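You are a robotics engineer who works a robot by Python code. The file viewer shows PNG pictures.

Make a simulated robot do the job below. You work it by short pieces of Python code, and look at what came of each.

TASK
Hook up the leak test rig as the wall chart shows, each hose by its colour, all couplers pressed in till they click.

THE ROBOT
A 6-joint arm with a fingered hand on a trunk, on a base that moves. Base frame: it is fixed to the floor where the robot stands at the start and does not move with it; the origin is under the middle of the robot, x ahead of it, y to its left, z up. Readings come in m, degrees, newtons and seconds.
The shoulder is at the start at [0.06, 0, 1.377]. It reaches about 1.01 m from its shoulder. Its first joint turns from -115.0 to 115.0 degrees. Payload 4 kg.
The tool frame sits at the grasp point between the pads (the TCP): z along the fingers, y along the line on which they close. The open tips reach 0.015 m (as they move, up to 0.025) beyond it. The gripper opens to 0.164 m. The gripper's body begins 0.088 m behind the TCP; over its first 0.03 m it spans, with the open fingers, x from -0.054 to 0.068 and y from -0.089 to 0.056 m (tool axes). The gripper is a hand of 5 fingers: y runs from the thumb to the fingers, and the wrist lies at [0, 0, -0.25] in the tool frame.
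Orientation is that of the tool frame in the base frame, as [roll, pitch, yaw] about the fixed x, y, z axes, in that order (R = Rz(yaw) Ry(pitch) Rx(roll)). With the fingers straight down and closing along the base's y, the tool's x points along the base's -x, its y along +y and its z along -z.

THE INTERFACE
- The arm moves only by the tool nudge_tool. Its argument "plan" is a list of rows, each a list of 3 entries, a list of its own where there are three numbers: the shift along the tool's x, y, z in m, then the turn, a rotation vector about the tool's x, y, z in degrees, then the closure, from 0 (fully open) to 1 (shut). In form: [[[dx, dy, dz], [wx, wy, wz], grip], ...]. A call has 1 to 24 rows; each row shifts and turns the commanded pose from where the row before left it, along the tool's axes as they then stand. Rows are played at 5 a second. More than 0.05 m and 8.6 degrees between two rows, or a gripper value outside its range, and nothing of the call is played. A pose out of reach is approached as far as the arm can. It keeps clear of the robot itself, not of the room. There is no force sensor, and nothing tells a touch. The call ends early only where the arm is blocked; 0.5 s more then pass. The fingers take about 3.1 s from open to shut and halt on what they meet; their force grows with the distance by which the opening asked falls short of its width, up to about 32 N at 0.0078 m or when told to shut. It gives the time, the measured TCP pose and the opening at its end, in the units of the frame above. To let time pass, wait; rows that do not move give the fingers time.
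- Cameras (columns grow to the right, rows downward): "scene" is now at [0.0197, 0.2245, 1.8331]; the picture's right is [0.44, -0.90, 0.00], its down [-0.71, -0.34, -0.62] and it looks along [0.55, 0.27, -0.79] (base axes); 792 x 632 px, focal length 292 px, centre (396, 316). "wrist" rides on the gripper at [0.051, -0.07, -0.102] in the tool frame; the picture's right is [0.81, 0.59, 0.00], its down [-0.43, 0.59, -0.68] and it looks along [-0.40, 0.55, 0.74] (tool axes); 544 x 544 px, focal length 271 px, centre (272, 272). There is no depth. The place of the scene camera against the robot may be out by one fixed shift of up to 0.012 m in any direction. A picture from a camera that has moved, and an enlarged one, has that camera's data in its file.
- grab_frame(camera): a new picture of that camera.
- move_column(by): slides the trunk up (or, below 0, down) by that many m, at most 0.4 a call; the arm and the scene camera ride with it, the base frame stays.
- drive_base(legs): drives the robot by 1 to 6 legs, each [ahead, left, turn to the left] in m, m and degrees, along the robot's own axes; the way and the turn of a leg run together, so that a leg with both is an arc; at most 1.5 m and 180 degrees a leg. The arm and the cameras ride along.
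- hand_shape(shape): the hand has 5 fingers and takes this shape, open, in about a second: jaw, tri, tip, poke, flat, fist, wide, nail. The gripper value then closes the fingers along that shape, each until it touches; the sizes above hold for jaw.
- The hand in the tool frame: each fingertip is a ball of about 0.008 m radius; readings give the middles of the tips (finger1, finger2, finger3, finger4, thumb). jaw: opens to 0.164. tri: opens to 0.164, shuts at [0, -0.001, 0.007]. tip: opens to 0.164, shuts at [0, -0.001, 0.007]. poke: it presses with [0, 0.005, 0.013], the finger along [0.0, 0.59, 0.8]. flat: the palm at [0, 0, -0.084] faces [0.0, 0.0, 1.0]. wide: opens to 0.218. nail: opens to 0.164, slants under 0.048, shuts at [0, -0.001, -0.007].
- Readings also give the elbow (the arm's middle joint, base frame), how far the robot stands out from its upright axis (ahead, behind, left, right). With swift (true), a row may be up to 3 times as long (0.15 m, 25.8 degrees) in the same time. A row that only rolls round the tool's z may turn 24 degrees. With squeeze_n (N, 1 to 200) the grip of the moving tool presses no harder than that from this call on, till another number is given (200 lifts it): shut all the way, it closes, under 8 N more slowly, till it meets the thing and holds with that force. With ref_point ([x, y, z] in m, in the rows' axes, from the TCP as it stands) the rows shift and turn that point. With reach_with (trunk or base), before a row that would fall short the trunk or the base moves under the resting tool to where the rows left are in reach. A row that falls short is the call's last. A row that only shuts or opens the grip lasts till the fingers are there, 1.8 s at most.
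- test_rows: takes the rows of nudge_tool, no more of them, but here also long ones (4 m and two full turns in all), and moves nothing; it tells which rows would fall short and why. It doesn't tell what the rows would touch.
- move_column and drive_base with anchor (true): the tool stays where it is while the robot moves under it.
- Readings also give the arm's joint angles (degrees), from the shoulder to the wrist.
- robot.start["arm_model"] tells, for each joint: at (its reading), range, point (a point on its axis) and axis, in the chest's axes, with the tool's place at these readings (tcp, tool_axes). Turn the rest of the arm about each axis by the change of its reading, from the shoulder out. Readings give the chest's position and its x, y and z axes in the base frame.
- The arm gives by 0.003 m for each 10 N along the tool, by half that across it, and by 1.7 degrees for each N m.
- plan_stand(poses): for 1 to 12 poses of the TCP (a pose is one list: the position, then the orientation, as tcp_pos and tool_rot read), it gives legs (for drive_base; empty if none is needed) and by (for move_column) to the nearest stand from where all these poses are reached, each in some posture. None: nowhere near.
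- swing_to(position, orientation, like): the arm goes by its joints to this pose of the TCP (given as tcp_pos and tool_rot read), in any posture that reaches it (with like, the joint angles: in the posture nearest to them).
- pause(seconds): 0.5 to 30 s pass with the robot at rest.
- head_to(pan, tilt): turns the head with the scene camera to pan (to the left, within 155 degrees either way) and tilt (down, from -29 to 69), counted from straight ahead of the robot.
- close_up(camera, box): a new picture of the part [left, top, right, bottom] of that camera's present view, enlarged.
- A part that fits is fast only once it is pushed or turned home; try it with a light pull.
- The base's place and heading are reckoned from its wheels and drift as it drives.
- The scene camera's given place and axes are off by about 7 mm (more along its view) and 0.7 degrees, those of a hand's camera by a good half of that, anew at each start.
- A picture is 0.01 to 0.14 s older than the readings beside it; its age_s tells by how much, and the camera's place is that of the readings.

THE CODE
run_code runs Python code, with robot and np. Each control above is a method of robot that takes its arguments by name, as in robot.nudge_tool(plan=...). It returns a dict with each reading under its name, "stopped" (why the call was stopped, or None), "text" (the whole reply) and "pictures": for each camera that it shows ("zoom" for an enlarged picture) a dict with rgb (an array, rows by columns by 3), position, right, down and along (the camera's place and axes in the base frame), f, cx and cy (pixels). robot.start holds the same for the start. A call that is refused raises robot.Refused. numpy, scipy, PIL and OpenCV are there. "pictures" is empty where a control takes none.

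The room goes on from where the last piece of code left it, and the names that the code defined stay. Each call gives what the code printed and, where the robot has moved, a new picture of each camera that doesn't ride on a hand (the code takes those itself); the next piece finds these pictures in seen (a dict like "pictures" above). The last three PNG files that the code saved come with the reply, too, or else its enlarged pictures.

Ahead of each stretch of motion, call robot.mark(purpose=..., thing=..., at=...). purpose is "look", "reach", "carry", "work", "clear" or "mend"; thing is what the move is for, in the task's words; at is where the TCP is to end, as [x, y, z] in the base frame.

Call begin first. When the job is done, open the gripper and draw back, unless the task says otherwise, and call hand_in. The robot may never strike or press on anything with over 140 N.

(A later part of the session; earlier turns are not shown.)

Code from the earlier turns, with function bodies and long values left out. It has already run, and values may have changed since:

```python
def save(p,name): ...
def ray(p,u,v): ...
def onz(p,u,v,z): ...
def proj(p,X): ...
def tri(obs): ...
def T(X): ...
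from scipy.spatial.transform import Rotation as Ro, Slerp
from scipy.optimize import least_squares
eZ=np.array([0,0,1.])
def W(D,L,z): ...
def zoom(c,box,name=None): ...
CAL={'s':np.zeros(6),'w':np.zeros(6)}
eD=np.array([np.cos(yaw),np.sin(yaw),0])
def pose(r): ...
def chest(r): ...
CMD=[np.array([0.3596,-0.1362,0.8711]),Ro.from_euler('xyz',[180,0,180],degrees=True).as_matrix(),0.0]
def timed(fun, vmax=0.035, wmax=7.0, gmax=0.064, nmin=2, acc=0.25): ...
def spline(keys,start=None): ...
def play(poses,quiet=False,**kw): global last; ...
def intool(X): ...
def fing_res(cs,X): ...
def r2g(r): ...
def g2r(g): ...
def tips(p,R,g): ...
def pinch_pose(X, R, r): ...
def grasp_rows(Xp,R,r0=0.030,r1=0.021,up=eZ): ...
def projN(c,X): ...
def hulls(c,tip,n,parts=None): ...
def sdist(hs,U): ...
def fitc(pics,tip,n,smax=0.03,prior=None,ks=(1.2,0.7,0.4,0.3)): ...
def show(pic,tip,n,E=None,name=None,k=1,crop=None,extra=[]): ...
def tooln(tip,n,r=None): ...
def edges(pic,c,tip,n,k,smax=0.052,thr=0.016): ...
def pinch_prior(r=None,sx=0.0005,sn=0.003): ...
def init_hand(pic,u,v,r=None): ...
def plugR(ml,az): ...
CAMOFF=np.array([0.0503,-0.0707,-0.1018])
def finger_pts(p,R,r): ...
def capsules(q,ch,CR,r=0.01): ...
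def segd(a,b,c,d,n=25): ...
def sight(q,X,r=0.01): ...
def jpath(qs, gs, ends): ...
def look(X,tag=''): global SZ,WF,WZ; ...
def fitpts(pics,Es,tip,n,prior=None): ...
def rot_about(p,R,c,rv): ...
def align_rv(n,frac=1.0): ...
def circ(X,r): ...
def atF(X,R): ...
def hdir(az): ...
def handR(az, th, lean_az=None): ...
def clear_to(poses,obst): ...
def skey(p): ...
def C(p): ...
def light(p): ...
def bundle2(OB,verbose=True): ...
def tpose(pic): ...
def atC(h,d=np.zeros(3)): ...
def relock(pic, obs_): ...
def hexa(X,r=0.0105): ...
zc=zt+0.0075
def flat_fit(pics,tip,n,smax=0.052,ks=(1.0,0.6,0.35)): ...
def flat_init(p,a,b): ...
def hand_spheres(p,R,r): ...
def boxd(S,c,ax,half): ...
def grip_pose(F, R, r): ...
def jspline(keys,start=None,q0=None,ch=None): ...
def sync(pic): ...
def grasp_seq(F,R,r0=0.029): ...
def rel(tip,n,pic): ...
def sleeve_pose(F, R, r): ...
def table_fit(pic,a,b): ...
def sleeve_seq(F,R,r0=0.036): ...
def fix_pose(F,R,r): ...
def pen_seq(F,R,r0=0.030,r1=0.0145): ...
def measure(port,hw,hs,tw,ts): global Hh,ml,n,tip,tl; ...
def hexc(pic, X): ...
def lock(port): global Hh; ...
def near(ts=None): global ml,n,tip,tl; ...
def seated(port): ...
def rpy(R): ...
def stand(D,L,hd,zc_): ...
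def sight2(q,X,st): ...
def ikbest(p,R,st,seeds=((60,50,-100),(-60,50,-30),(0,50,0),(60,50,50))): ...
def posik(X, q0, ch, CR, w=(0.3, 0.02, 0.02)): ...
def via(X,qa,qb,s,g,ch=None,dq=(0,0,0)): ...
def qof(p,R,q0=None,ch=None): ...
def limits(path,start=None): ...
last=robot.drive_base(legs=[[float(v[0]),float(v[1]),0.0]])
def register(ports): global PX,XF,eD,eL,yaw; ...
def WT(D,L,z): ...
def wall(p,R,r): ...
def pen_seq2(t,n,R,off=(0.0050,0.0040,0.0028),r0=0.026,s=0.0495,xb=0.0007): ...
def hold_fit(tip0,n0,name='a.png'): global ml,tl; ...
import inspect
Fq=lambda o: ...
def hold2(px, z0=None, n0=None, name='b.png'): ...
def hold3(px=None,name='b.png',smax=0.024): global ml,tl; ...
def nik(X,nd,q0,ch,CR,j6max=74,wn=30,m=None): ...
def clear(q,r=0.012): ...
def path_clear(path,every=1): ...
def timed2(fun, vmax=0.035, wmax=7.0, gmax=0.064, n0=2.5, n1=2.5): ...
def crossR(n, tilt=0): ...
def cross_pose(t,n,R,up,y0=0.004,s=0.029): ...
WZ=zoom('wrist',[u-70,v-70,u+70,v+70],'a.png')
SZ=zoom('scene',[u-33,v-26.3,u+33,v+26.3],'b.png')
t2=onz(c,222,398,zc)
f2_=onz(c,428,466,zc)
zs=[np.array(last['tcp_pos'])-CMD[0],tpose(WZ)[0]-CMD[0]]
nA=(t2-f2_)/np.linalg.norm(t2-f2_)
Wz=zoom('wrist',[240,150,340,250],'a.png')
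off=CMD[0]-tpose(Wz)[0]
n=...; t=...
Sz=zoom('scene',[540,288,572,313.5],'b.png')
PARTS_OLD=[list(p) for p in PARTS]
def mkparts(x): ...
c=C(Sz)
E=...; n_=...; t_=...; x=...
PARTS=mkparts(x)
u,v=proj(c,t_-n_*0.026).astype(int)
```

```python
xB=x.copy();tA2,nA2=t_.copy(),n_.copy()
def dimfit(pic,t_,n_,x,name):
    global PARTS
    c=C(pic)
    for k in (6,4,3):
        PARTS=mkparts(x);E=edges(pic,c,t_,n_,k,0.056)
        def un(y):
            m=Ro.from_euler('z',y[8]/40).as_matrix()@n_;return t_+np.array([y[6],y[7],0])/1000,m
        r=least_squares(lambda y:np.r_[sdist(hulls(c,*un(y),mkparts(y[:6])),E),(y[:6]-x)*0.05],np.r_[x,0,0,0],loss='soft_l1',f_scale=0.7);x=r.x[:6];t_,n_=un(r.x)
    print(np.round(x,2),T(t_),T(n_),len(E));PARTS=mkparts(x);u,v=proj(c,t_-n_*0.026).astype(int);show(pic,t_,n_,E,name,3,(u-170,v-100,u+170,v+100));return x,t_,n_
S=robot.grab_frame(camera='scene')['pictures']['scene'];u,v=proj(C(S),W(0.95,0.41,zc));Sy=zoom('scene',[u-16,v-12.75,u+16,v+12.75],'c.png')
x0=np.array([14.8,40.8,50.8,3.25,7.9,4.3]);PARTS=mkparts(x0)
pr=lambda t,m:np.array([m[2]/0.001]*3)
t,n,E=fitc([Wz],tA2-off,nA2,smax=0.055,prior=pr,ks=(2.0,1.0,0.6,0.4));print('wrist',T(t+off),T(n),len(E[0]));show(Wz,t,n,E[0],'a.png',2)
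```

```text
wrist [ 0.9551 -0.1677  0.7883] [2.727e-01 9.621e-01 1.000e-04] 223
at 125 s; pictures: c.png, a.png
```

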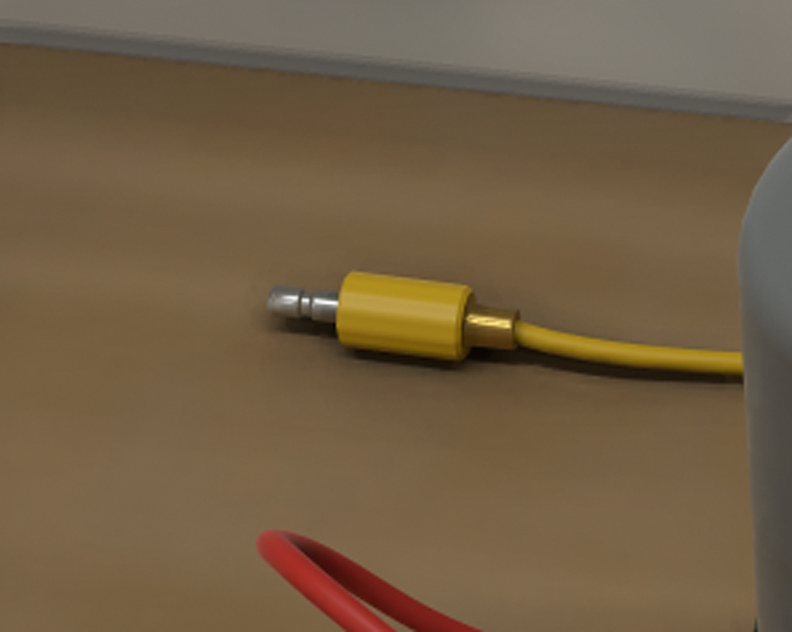

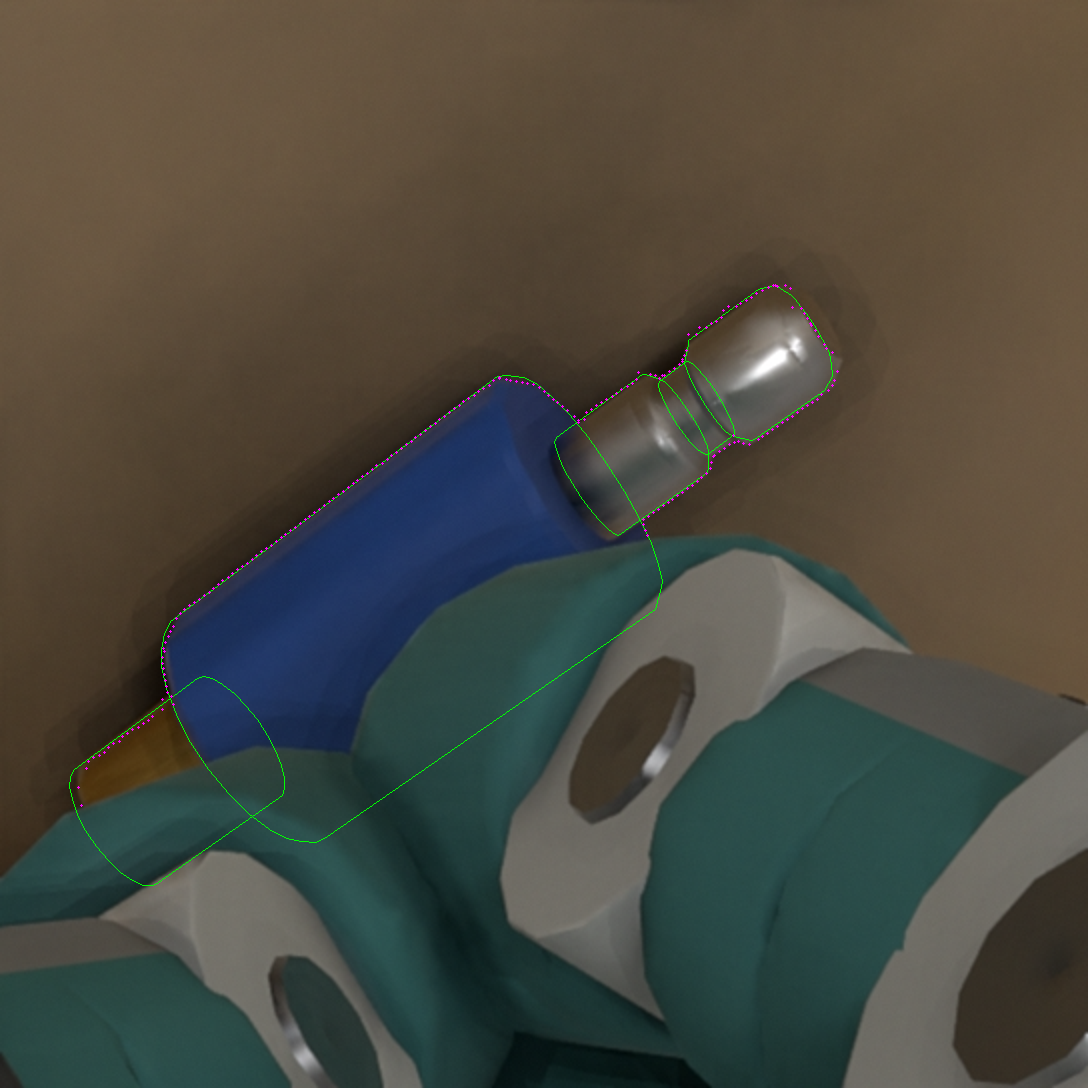

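```python
c=C(Sy);a=onz(c,268,299,zc);b=onz(c,516,331,zc);xY,tYl,nYl=dimfit(Sy,a,(a-b)/np.linalg.norm(a-b),x0,'c.png')
x=x0.copy();cw=C(Wz);cs=C(Sz);tw=t.copy();ts=tA2.copy();m=(n+nA2)/2;m/=np.linalg.norm(m);nw=n.copy();ns=nA2.copy()
for k in (4,3,3):
    PARTS=mkparts(x);Ew=edges(Wz,cw,tw,nw,k,0.056);Es=edges(Sz,cs,ts,ns,k,0.056)
    def un(y):
        mm=Ro.from_euler('z',y[11]/40).as_matrix()@m+eZ*y[12]/40;return tw+y[6:9]/1000,ts+np.array([y[9],y[10],0])/1000,mm/np.linalg.norm(mm)
    def f(y):
        a,b,mm=un(y);P_=mkparts(y[:6]);return np.r_[sdist(hulls(cw,a,mm,P_),Ew)/1.3,sdist(hulls(cs,b,mm,P_),Es)]
    r=least_squares(f,np.r_[x,np.zeros(7)],loss='soft_l1',f_scale=0.7);x=r.x[:6];tw,ts,m=un(r.x);nw=ns=m
print(np.round(x,2),T(tw+off),T(ts),T(m));PARTS=mkparts(x);show(Wz,tw,m,Ew,'a.png',2)
u,v=proj(cs,ts-m*0.026).astype(int);show(Sz,ts,m,Es,'b.png',3,(u-170,v-100,u+170,v+100))
```

```text
[15.78 41.47 50.08  3.18  7.99  4.17] [0.9508 0.4364 0.7893] [0.0325 0.9995 0.    ] 193
[15.3  41.23 51.71  3.28  7.89  3.91] [ 0.9544 -0.1675  0.79  ] [ 0.9547 -0.1697  0.7893] [0.2393 0.9665 0.0934]
at 125 s; pictures: c.png, a.png, b.png
```

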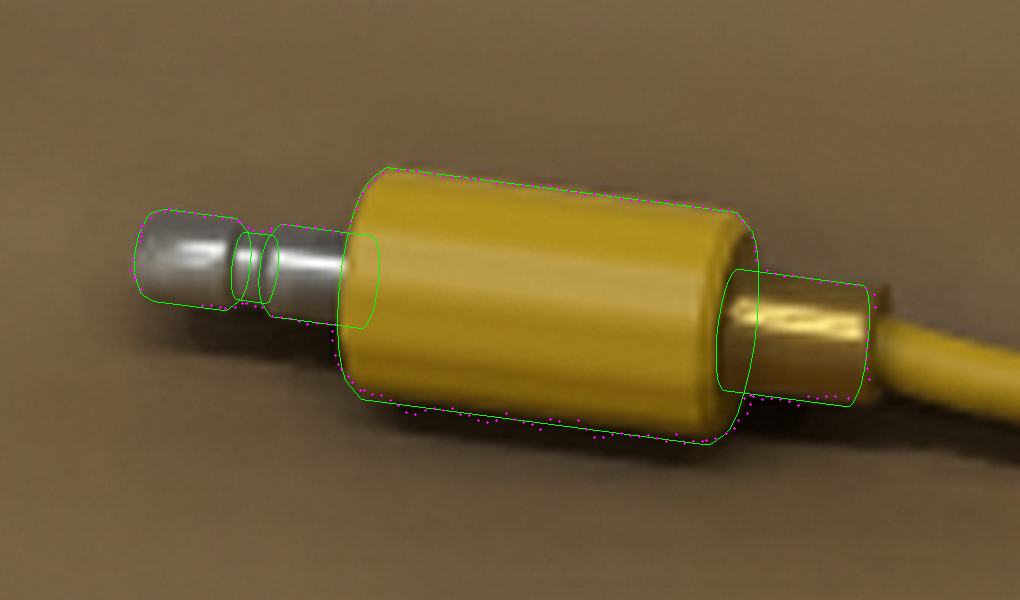

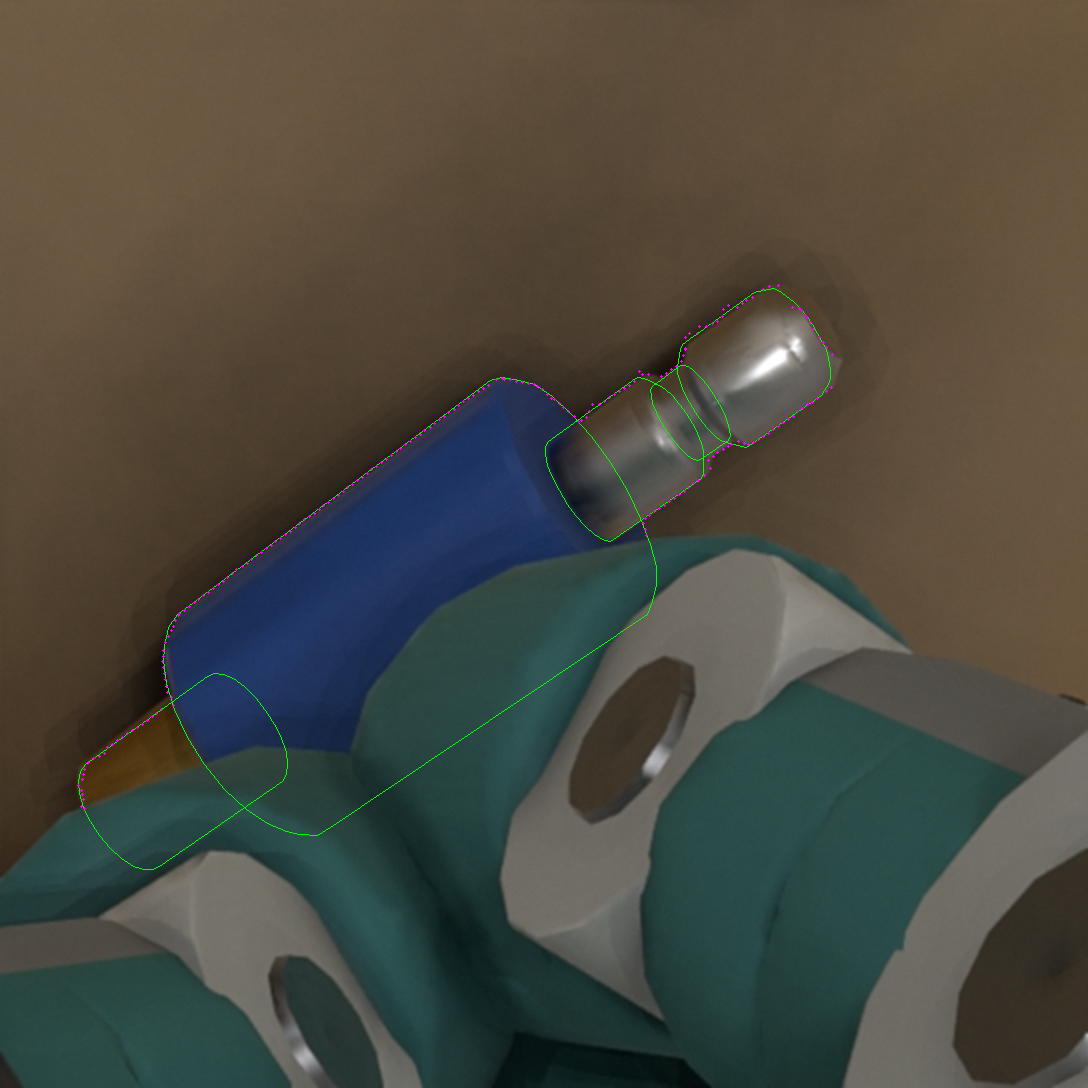

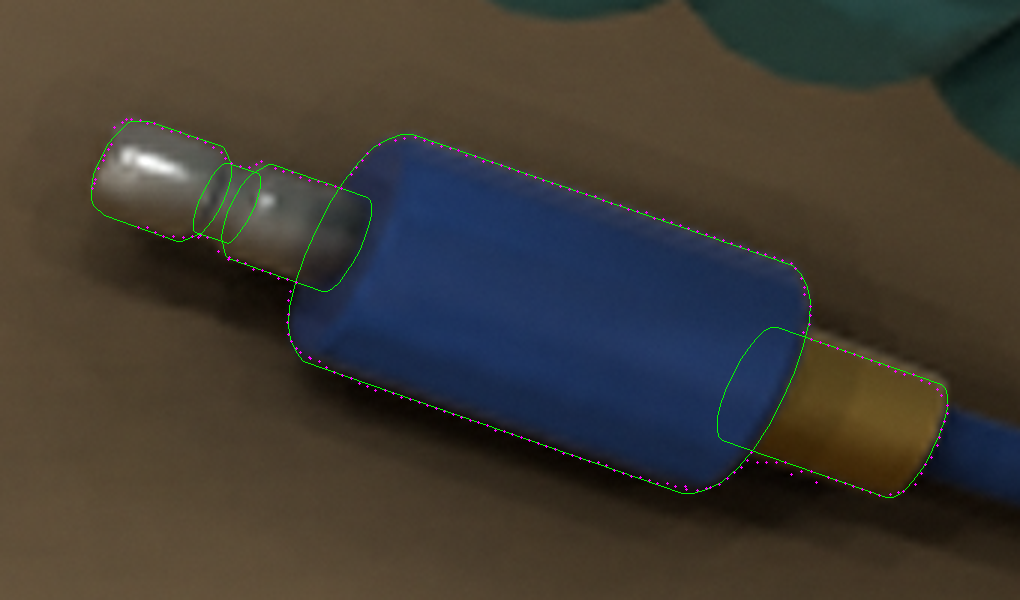

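```python
x0=np.array([15.5,41.5,51.7,3.28,7.93,4.2]);PARTS=mkparts(x0)
nA=np.array([m[0],m[1],0]);nA/=np.linalg.norm(nA);tA=(tw+off+ts)/2;tA[2]=zc
Rc=crossR(nA,0);pc=cross_pose(tA,nA,Rc,0,s=0.0285);pc[2]=0.7940;go=r2g(0.030)
print(T(pc),T(CMD[0]))
path=timed(spline([(np.r_[pc[:2],0.822],Rc,go),(pc,Rc,go)]),vmax=0.009,gmax=0.07);print([(round(p[2],4),round(g2r(g),4)) for p,R,g in path])
robot.mark(purpose='mend',thing='fallen blue hose: grip the coupler again, lower',at=[float(x) for x in pc])
play(path);print(last['fingertips'])
look(tA-nA*0.028);print(T(tpose(WZ)[0]))
```

```text
[ 0.9438 -0.1953  0.794 ] [ 0.9442 -0.1947  0.844 ]
[(np.float64(0.8432), 0.0101), (np.float64(0.8411), 0.0134), (np.float64(0.8374), 0.0186), (np.float64(0.8328), 0.024), (np.float64(0.8258), 0.0292), (np.float64(0.8173), 0.03), (np.float64(0.8088), 0.03), (np.float64(0.8007), 0.03), (np.float64(0.7957), 0.03), (np.float64(0.794), 0.03)]
t 127.7 tcp [ 0.9456 -0.1964  0.7958] err mm [ 1.7 -1.1  1.8] deg [-0.   -0.2  -0.13] gap 0.0434 q [-2.3, 58.6, 0.0, 56.2, -0.2, 65.0, -0.6] chest [0.1966, 0.0566, 1.0318]
 tips r [29.1 29.8 29.8 29.6 29.5] z [7.6 6.  5.5 7.  7.3] az [ -19.   55.  124. -163.  -90.]
[[0.0275, -0.0094, 0.0076], [0.0172, 0.0243, 0.006], [-0.0167, 0.0247, 0.0055], [-0.0283, -0.0088, 0.007], [0.0001, -0.0295, 0.0073]]
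[ 0.9445 -0.1944  0.7954]
at 128 s; pictures: scene, a.png, b.png, c.png
```

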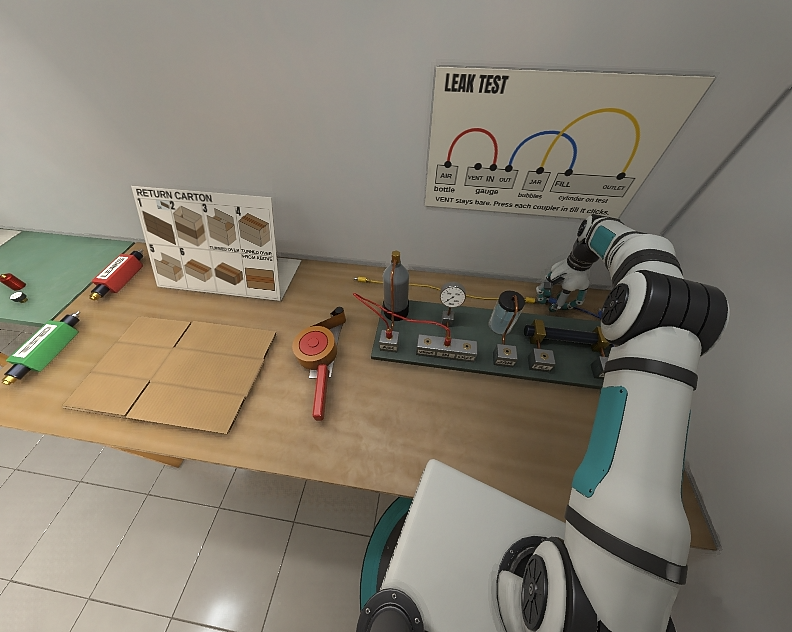

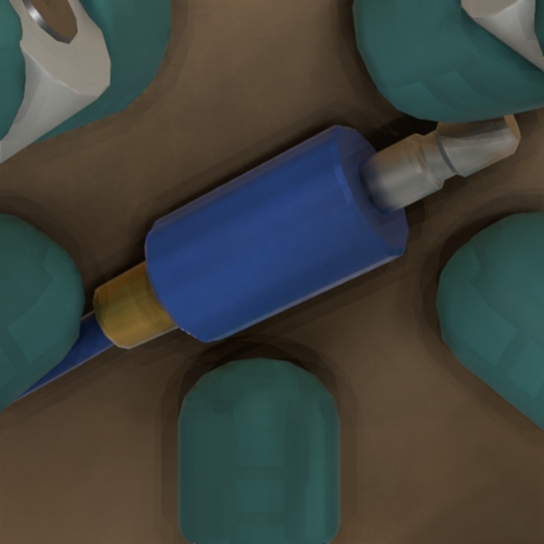

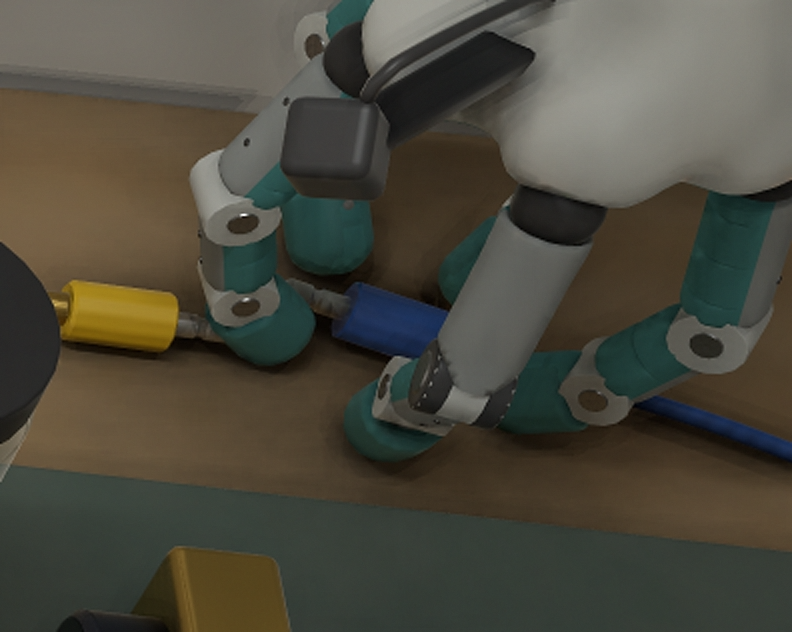

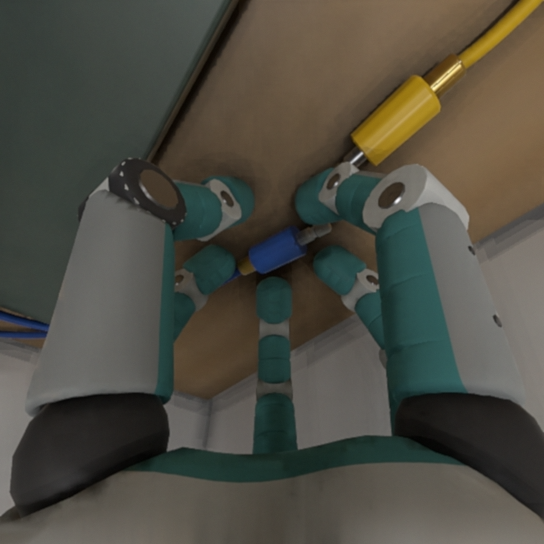

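```python
c=C(WZ);p,R=tpose(WZ)
a=onz(c,372,190,zc-0.001);b=onz(c,118,312,zc-0.003);n=(a-b)/np.linalg.norm(a-b);print(np.linalg.norm(a-b))
t,n,E=fitc([WZ],a+n*0.0155,n,smax=0.056,ks=(1.2,0.7,0.4,0.3));print(T(t),T(n),len(E[0]))
print('tip',np.round(R.T@(t-p)*1000,1),'sleeve mid',np.round(R.T@(t-n*0.0285-p)*1000,1),'ferrule',np.round(R.T@(t-n*0.048-p)*1000,1))
show(WZ,t,n,E[0],'a.png',2);show(SZ,t,n,None,'b.png',1)
```

```text
0.034533352306532136
[ 0.9524 -0.1653  0.7901] [0.2331 0.9683 0.0893] 332
tip [30.1  0.7  5.2] sleeve mid [1.8 0.8 7.8] ferrule [-17.6   0.8   9.6]
at 128 s; pictures: a.png, b.png
```

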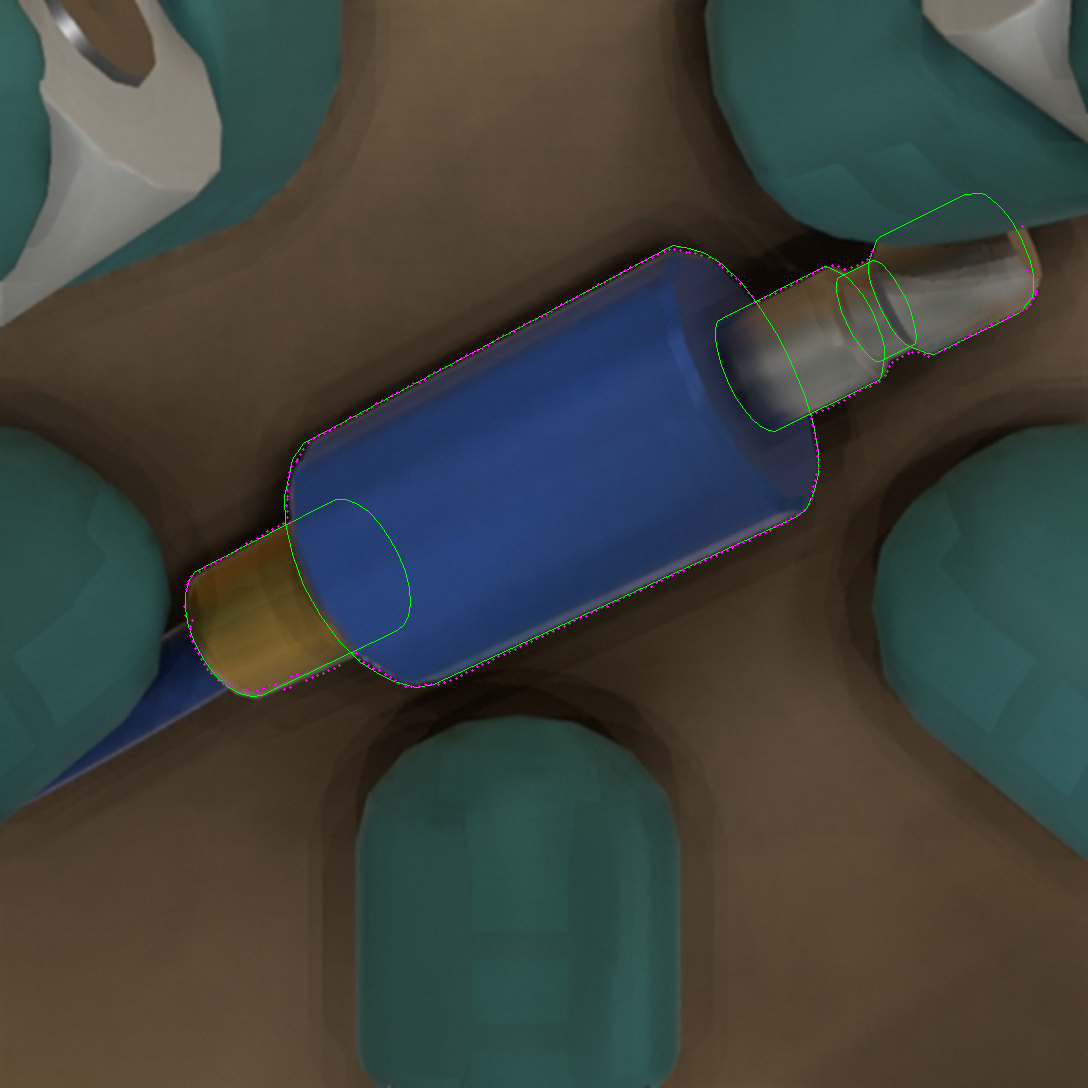

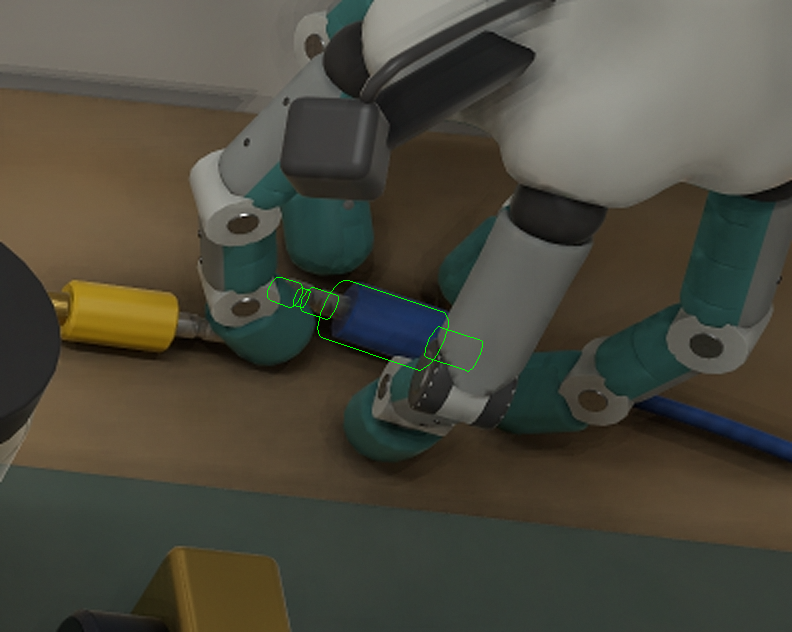

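```python
pc2=CMD[0]+np.array([0,0,-0.0005])
play([(pc2,Rc,CMD[2]),(pc2,Rc,r2g(0.009))],squeeze_n=12);print(last['fingertips'])
WF=robot.grab_frame(camera='wrist')['pictures']['wrist'];u,v=proj(C(WF),tA-nA*0.029);WZ=zoom('wrist',[u-60,v-60,u+60,v+60],'c.png')
ft=np.array(last['fingertips']);wd=(ft[1,1]+ft[2,1])/2-ft[4,1];print('thumb to fingers',wd)
if wd>0.0245:
    path=timed(spline([(CMD[0]+W(-0.001,0,0.036),CMD[1],CMD[2])]),vmax=0.008)
    robot.mark(purpose='carry',thing='blue hose over the rig to the front of the table',at=[float(x) for x in path[-1][0]])
    play(path);print(last['fingertips'])
    WF=robot.grab_frame(camera='wrist')['pictures']['wrist'];u,v=proj(C(WF),CMD[0]+CMD[1]@np.array([0,0.003,0.008]));WZ=zoom('wrist',[u-60,v-60,u+60,v+60],'a.png')
    S=robot.grab_frame(camera='scene')['pictures']['scene'];u,v=proj(C(S),CMD[0]);SZ=zoom('scene',[u-33,v-26.3,u+33,v+26.3],'b.png')
```

```text
t 130.3 tcp [ 0.9453 -0.1952  0.7952] err mm [1.4 0.1 1.7] deg [-0.   -0.3  -0.13] gap 0.0133 q [-2.3, 58.7, 0.0, 56.1, -0.3, 64.9, -0.5] chest [0.1966, 0.0565, 1.0318]
 tips r [14.1 19.7 19.1 14.8  8. ] z [4.6 6.1 5.  5.3 6.3] az [ -30.   64.  115. -157.  -90.]
[[0.0122, -0.007, 0.0046], [0.0085, 0.0178, 0.0061], [-0.0081, 0.0173, 0.005], [-0.0137, -0.0057, 0.0053], [0.0, -0.008, 0.0063]]
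thumb to fingers 0.02555
t 133.2 tcp [ 0.9438 -0.1944  0.8313] err mm [0.9 0.9 1.8] deg [-0.   -0.3  -0.13] gap 0.0002 q [-2.3, 55.8, 0.0, 56.1, -0.2, 67.9, -0.6] chest [0.1967, 0.0566, 1.0318]
 tips r [10.6  8.9  9.7  8.9  5.2] z [11.8  7.5  8.6 11.4  7.5] az [ -13.   54.  129. -157.  -88.]
[[0.0103, -0.0023, 0.0118], [0.0053, 0.0072, 0.0075], [-0.0061, 0.0075, 0.0086], [-0.0082, -0.0035, 0.0114], [0.0002, -0.0052, 0.0075]]
at 134 s; pictures: scene, c.png, a.png, b.png
```

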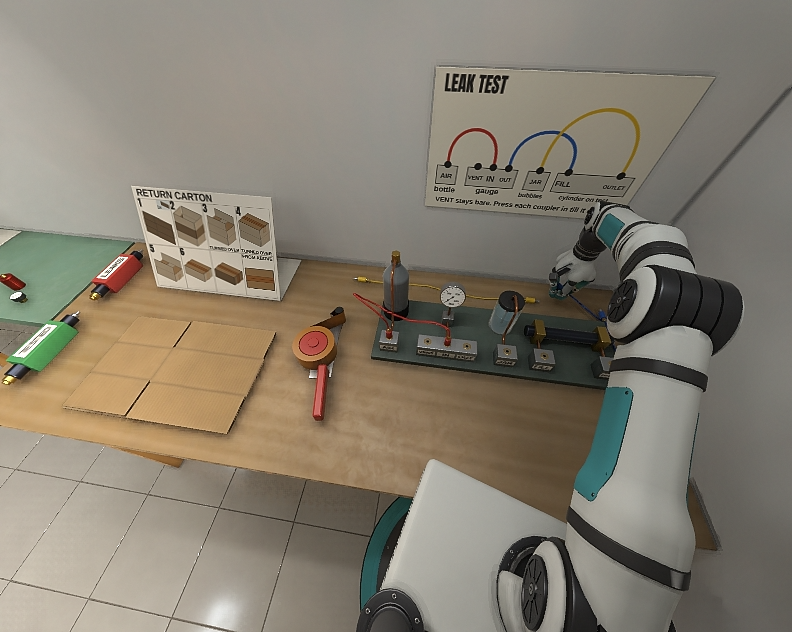

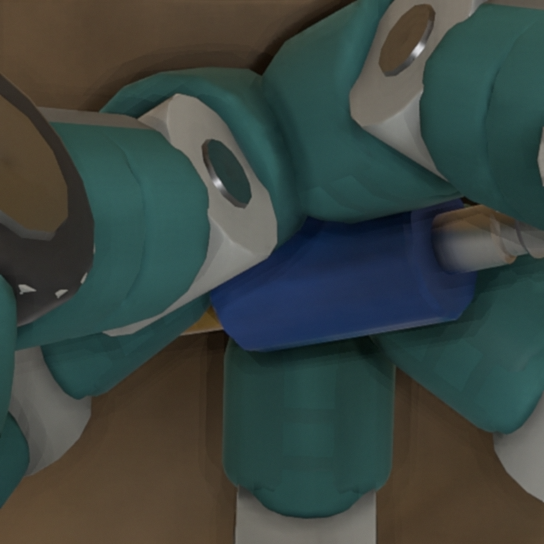

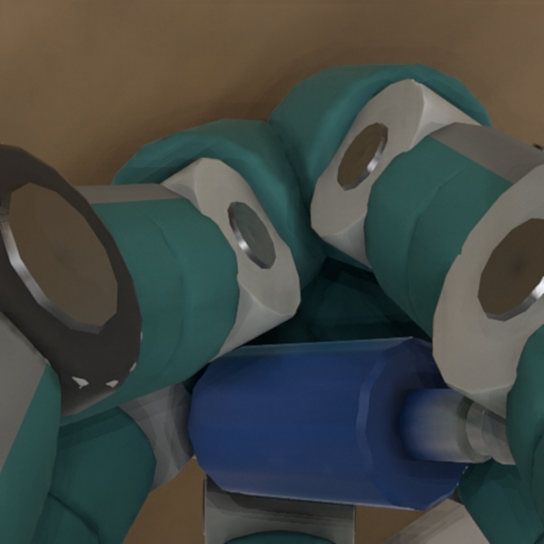

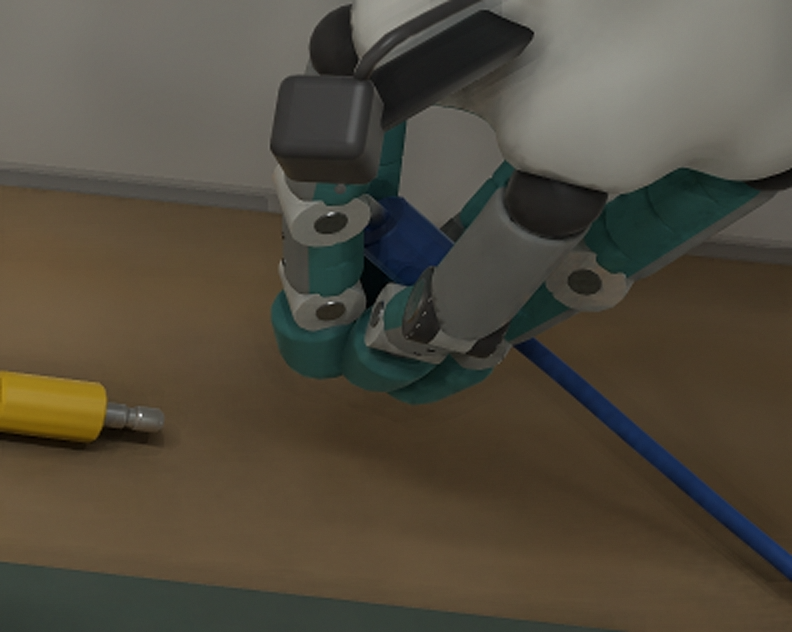

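```python
p,R=tpose(WZ);cw,cs=C(WZ),C(SZ)
X1,e=tri([(cw,415,424),(cs,384,224)]);print(np.round(R.T@(X1-p)*1000,1),e)
for d in (0.105,0.112,0.12):
    a=cw['position']+ray(cw,418,424)*d;b=cw['position']+ray(cw,228,420)*(d+0.019);n=(a-b)/np.linalg.norm(a-b)
    t,n,E=fitc([WZ],a+n*0.0155,n,smax=0.045,ks=(1.5,1.0,0.6,0.4));print(len(E[0]),'tip',np.round(R.T@(t-p)*1000,1),'front',np.round(R.T@(t-n*0.0155-p)*1000,1),'rear',np.round(R.T@(t-n*0.0415-p)*1000,1),'n',np.round(R.T@n,2))
show(WZ,t,n,E[0],'a.png',2);show(SZ,t,n,None,'b.png',1);save(WF,'c.png')
```

```text
[  9.9   9.  -16.4] [array([-2.8,  8.1]), array([-3.5,  1.8])]
142 tip [ 23.    9.5 -23.5] front [  9.9   9.9 -15.3] rear [-12.2  10.6  -1.5] n [ 0.85 -0.03 -0.53]
139 tip [ 22.8   9.1 -23.6] front [  9.8   9.8 -15.3] rear [-12.2  10.8  -1.4] n [ 0.84 -0.04 -0.53]
146 tip [ 23.2   9.8 -23.5] front [ 10.   10.  -15.4] rear [-12.1  10.4  -1.7] n [ 0.85 -0.02 -0.53]
at 134 s; pictures: a.png, b.png, c.png
```

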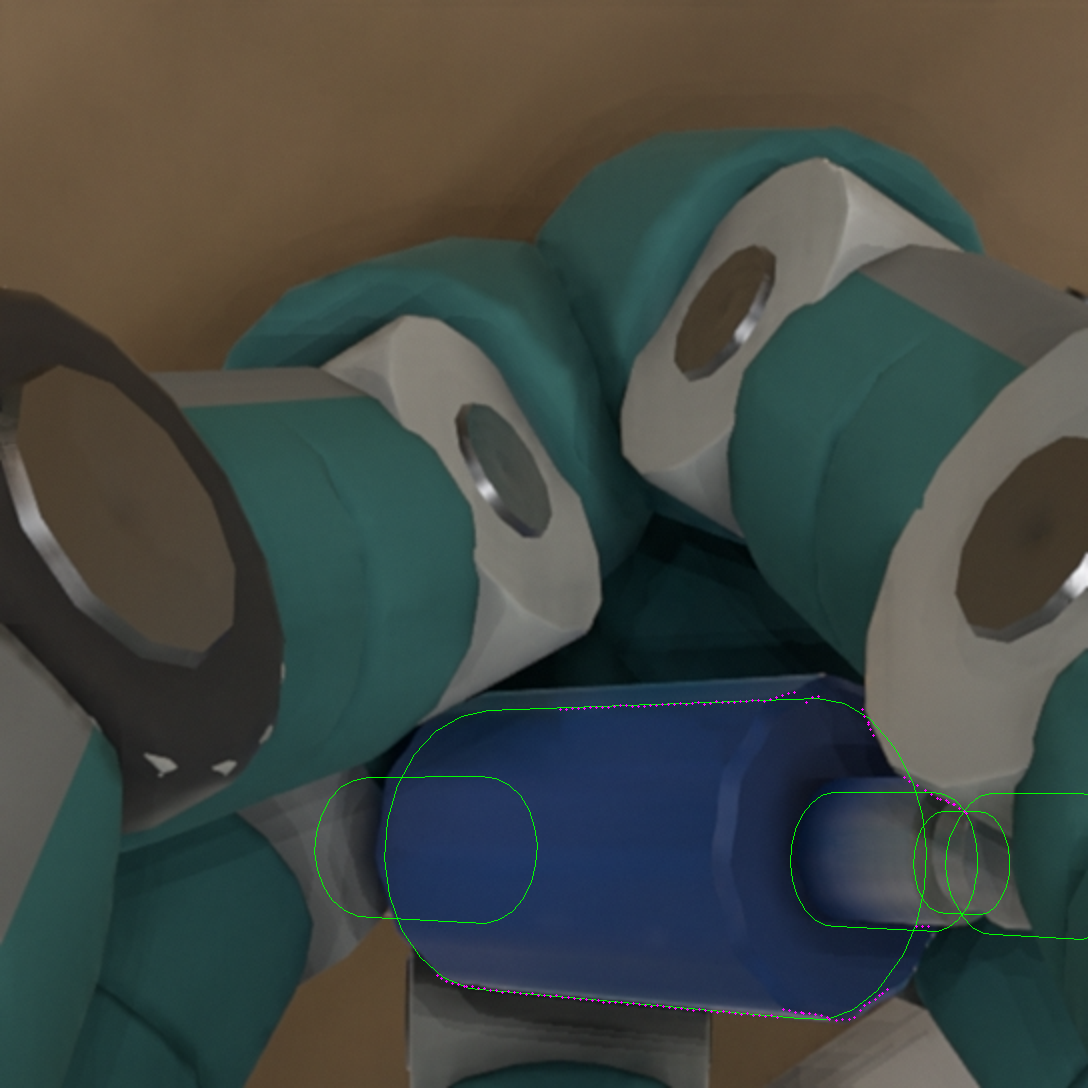

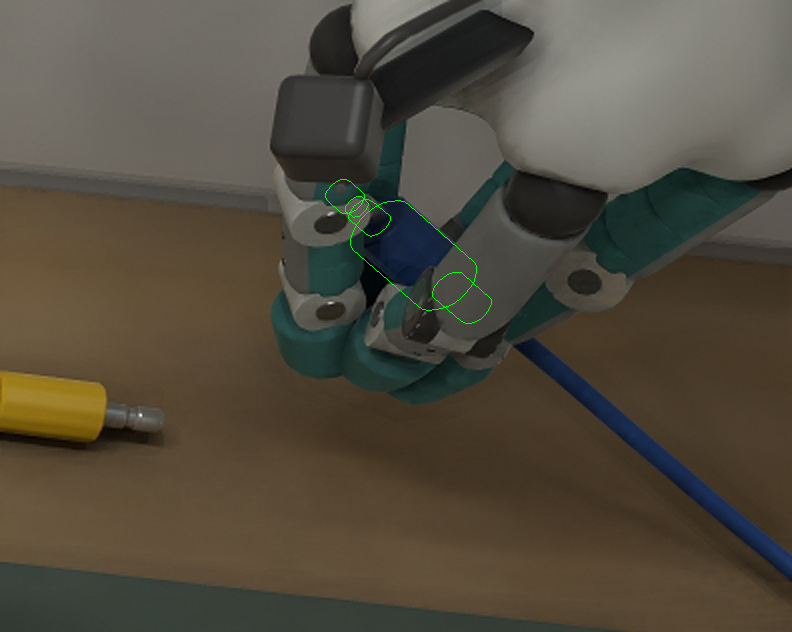

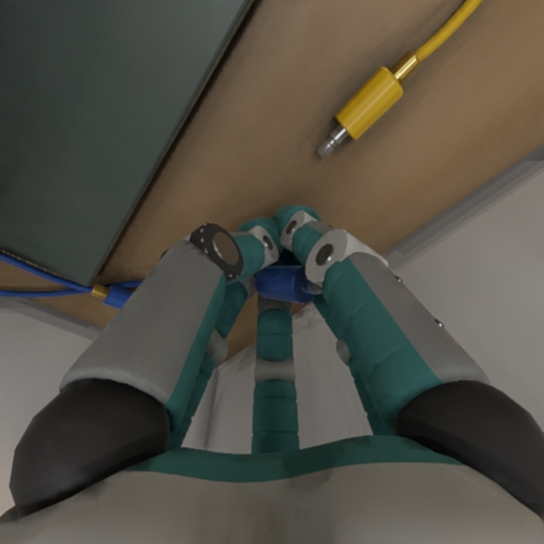

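```python
ch,CR=chest(last);q=np.array(last['joint angles']);CMD[0]=CMD[0]+(np.array(last['tcp_pos'])-CMD[0]+tpose(WZ)[0]-CMD[0])/2
def tiltR(R0,t,az=-12): return Ro.from_rotvec(np.cross(-eZ,hdir(az))*np.radians(t)).as_matrix()@R0
keys=[]
for X,t in [((0.935,-0.215,0.92),7),((0.915,-0.245,1.13),25),((0.90,-0.245,1.30),38),((0.89,-0.24,1.435),49)]:
    Rk=tiltR(Rc,t,-17);qq=qof(W(*X),Rk,q);keys.append((W(*X),Rk,1.0,qq));print(X,np.round(qq),clear(qq))
path=timed2(jspline(keys[:2],start=(CMD[0],CMD[1],1.0)),vmax=0.028,wmax=6);limits(path);path_clear(path)
robot.mark(purpose='carry',thing='blue hose over the rig to the front of the table',at=[float(x) for x in path[-1][0]])
play(path,squeeze_n=15);print(last['fingertips'])
WF=robot.grab_frame(camera='wrist')['pictures']['wrist'];save(WF,'c.png');WZ=zoom('wrist',[212,205,332,325],'a.png')
S=robot.grab_frame(camera='scene')['pictures']['scene'];zoom('scene',[500,190,720,365],'b.png')
```

```text
(0.935, -0.215, 0.92) [-1. 44.  0. 64. -0. 65. -2.] {'bottle': 369, 'gauge': 241, 'jar': 111, 'cyl': 105, 'back': 45, 'right': 138}
(0.915, -0.245, 1.13) [ 3. 24.  0. 69.  1. 62. -6.] {'bottle': 438, 'gauge': 355, 'jar': 255, 'cyl': 273, 'back': 77, 'right': 111}
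(0.9, -0.245, 1.3) [ 3. 17.  0. 58.  2. 67. -6.] {'bottle': 513, 'gauge': 454, 'jar': 388, 'cyl': 430, 'back': 102, 'right': 112}
(0.89, -0.24, 1.435) [ 4. 20.  0. 38.  3. 73. -6.] {'bottle': 514, 'gauge': 451, 'jar': 450, 'cyl': 471, 'back': 116, 'right': 118}
rows 14 0.027 2.26
least clearance mm {'bottle': 354, 'gauge': 212, 'jar': 66, 'cyl': 65, 'back': 34, 'right': 113}
t 136.9 tcp [ 0.913  -0.2459  1.1282] err mm [-2.  -0.9 -1.8] deg [ 0.06  0.1  -0.19] gap 0.0002 q [2.9, 23.8, 0.0, 69.2, 1.3, 61.9, -6.2] chest [0.1959, 0.0564, 1.0318]
 tips r [9.6 8.7 9.4 6.6 3.5] z [11.   7.4  8.  10.6  6.1] az [  -9.   55.  118. -175.  -82.]
[[0.0095, -0.0015, 0.011], [0.005, 0.0071, 0.0074], [-0.0045, 0.0083, 0.008], [-0.0066, -0.0006, 0.0106], [0.0005, -0.0035, 0.0061]]
at 138 s; pictures: scene, c.png, a.png, b.png
```

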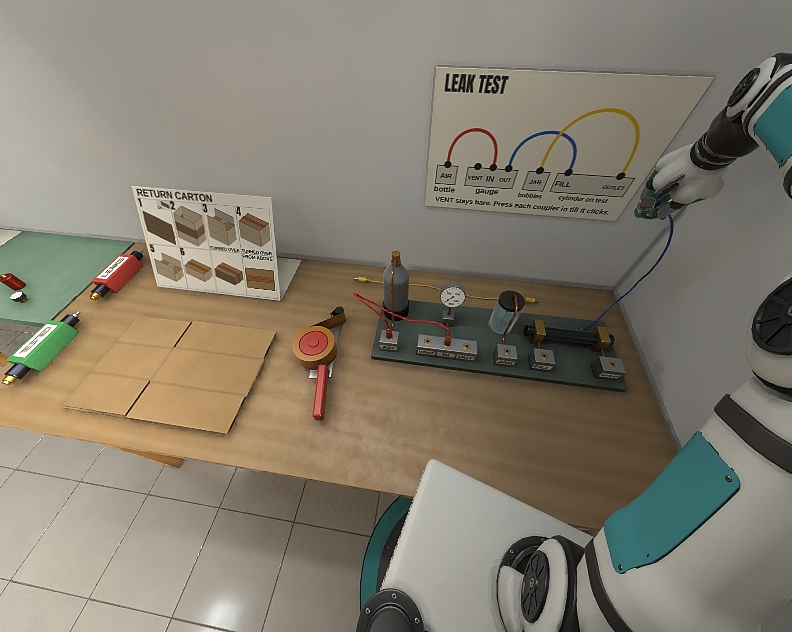

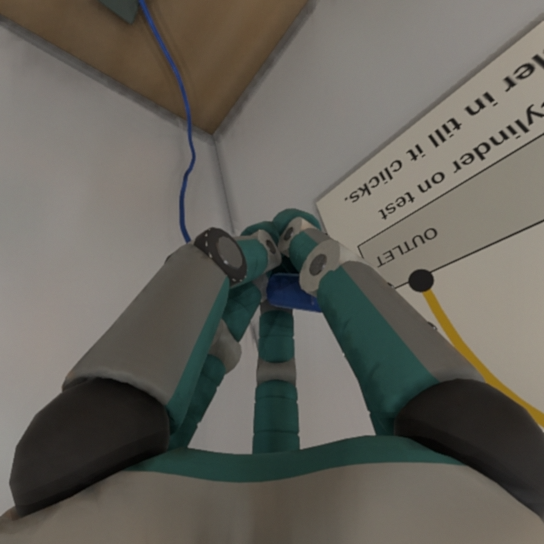

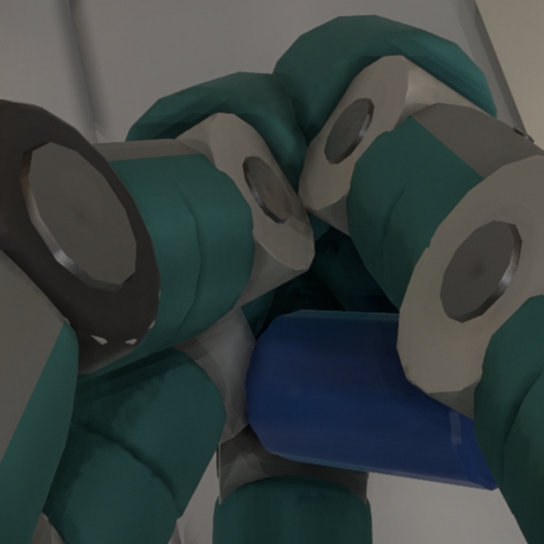

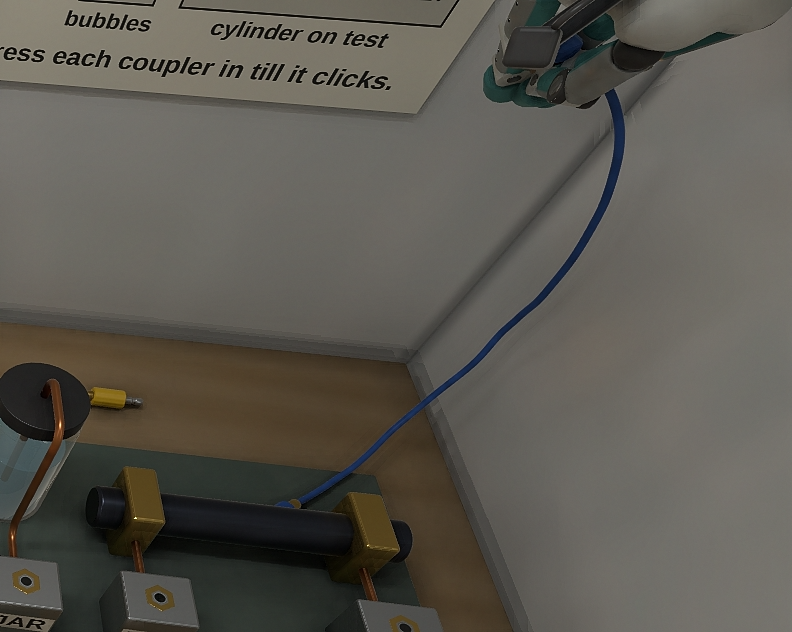

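```python
path=timed2(jspline(keys[2:]),vmax=0.026,wmax=6,n0=2.5,n1=5);limits(path);path_clear(path)
robot.mark(purpose='carry',thing='blue hose over the rig to the front of the table',at=[float(x) for x in path[-1][0]])
play(path);print(last['fingertips'])
WF=robot.grab_frame(camera='wrist')['pictures']['wrist'];save(WF,'c.png');WZ=zoom('wrist',[212,205,332,325],'a.png')
S=robot.grab_frame(camera='scene')['pictures']['scene'];Z1=zoom('scene',[500,190,720,365],'b.png')
```

```text
rows 16 0.025 2.02
least clearance mm {'bottle': 440, 'gauge': 358, 'jar': 260, 'cyl': 279, 'back': 79, 'right': 112}
t 141.5 tcp [ 0.8892 -0.2402  1.4358] err mm [-0.8 -0.2  0.8] deg [ 0.05  0.17 -0.1 ] gap 0.0002 q [3.7, 20.0, 0.0, 37.4, 2.9, 73.6, -6.1] chest [0.1951, 0.0568, 1.031]
 tips r [9.6 8.7 9.7 6.6 3.5] z [11.   7.4  9.4 10.6  6.1] az [  -9.   55.  117. -175.  -82.]
[[0.0095, -0.0015, 0.011], [0.005, 0.0071, 0.0074], [-0.0044, 0.0087, 0.0094], [-0.0066, -0.0006, 0.0106], [0.0005, -0.0035, 0.0061]]
at 142 s; pictures: scene, c.png, a.png, b.png
```

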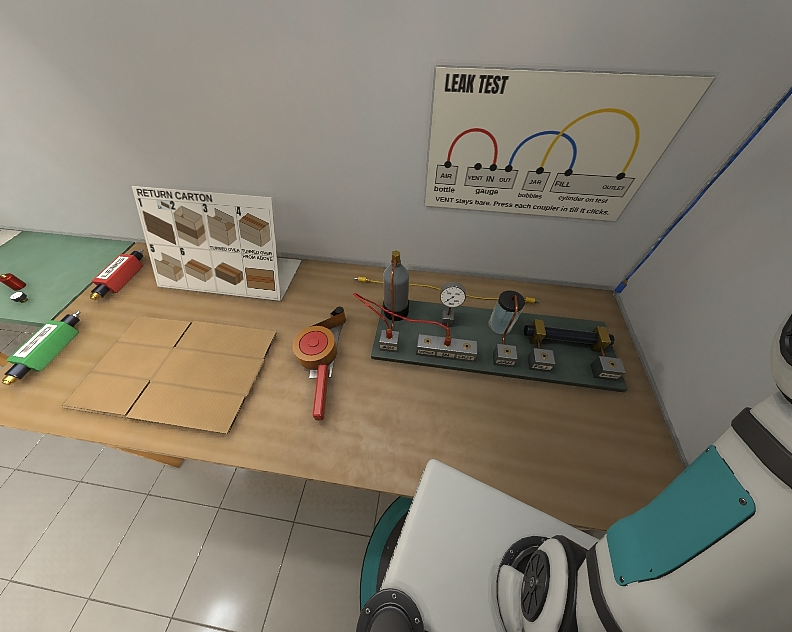

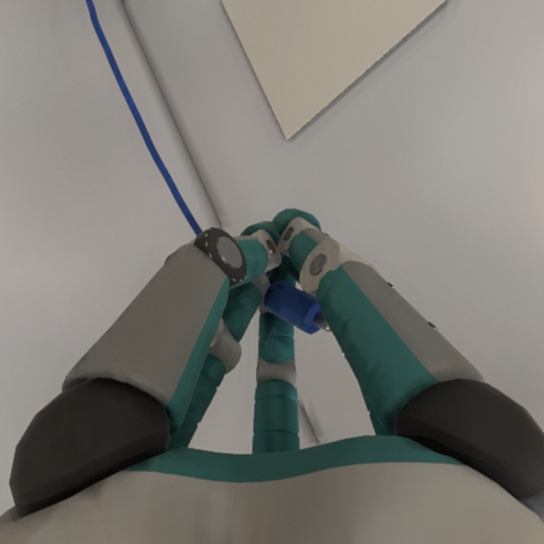

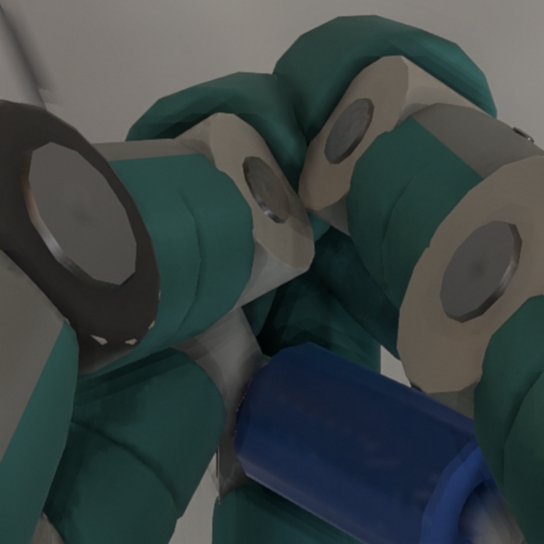

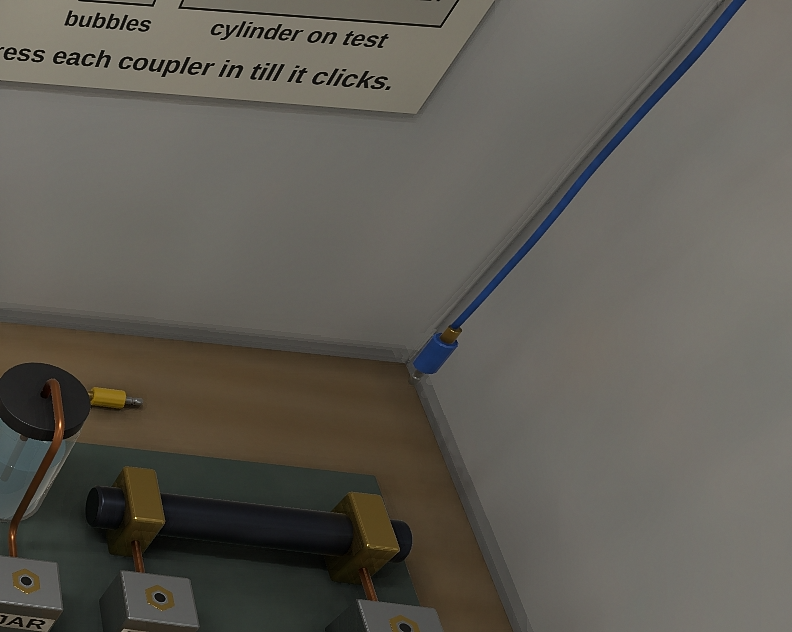

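```python
c=C(Z1);d=ray(c,413,381);o=c['position']
for Dq in (0.88,0.895,0.91): print(T(o+d*(Dq-o@eD)/(d@eD)))
Btip=o+d*(0.895-o@eD)/(d@eD);hang=Btip-np.array(last['tcp_pos']);print('hang',T(hang))
rx,ry,hd=last['robot x, y, heading'];goal=W(0.0,0.10,0);dv=Ro.from_euler('z',-hd,degrees=True).as_matrix()@(goal-np.array([rx,ry,0]));print(dv)
if Btip[2]>0.868:
    robot.mark(purpose='carry',thing='blue hose over the rig to the front of the table',at=[float(x) for x in np.array(last['tcp_pos'])+goal-np.array([rx,ry,0])])
    last=robot.drive_base(legs=[[float(dv[0]),float(dv[1]),0]]);print(last['text'])
    CMD[0],CMD[1]=pose(last)
    WF=robot.grab_frame(camera='wrist')['pictures']['wrist'];save(WF,'c.png')
```

```text
[ 0.88   -0.2924  0.9033]
[ 0.895  -0.3051  0.8885]
[ 0.91   -0.3177  0.8736]
hang [ 0.0058 -0.0649 -0.5473]
[-0.2234221   0.04062434  0.        ]
time_s: 144.3
tcp_pos: [0.696, 0.0702, 1.4363]
tool_rot: [130.9, 2.2, 92.2]
finger_gap: 0.0002
shape: jaw
fingertips: [[0.0095, -0.0015, 0.011], [0.005, 0.0071, 0.0074], [-0.0044, 0.0087, 0.0094], [-0.0066, -0.0006, 0.0106], [0.0005, -0.0035, 0.0061]]
joint angles: [3.8, 20.1, 0.0, 37.2, 2.9, 73.6, -6.2]
elbow: [0.1861, 0.0872, 1.3522]
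trunk travel left (down, up): [-0.56, 0.43]
robot x, y, heading: [-0.0323, 0.0967, 0.5]
stands out: [0.751, 0.349, 0.31, 0.308]
chest position: [-0.0295, 0.0984, 1.0312]
chest axes: [[1.0, 0.0058, -0.0012], [-0.0058, 1.0, -0.0008], [0.0012, 0.0008, 1.0]]
head pan, tilt: [25.8, 51.9]
at 144 s; pictures: scene, c.png
```

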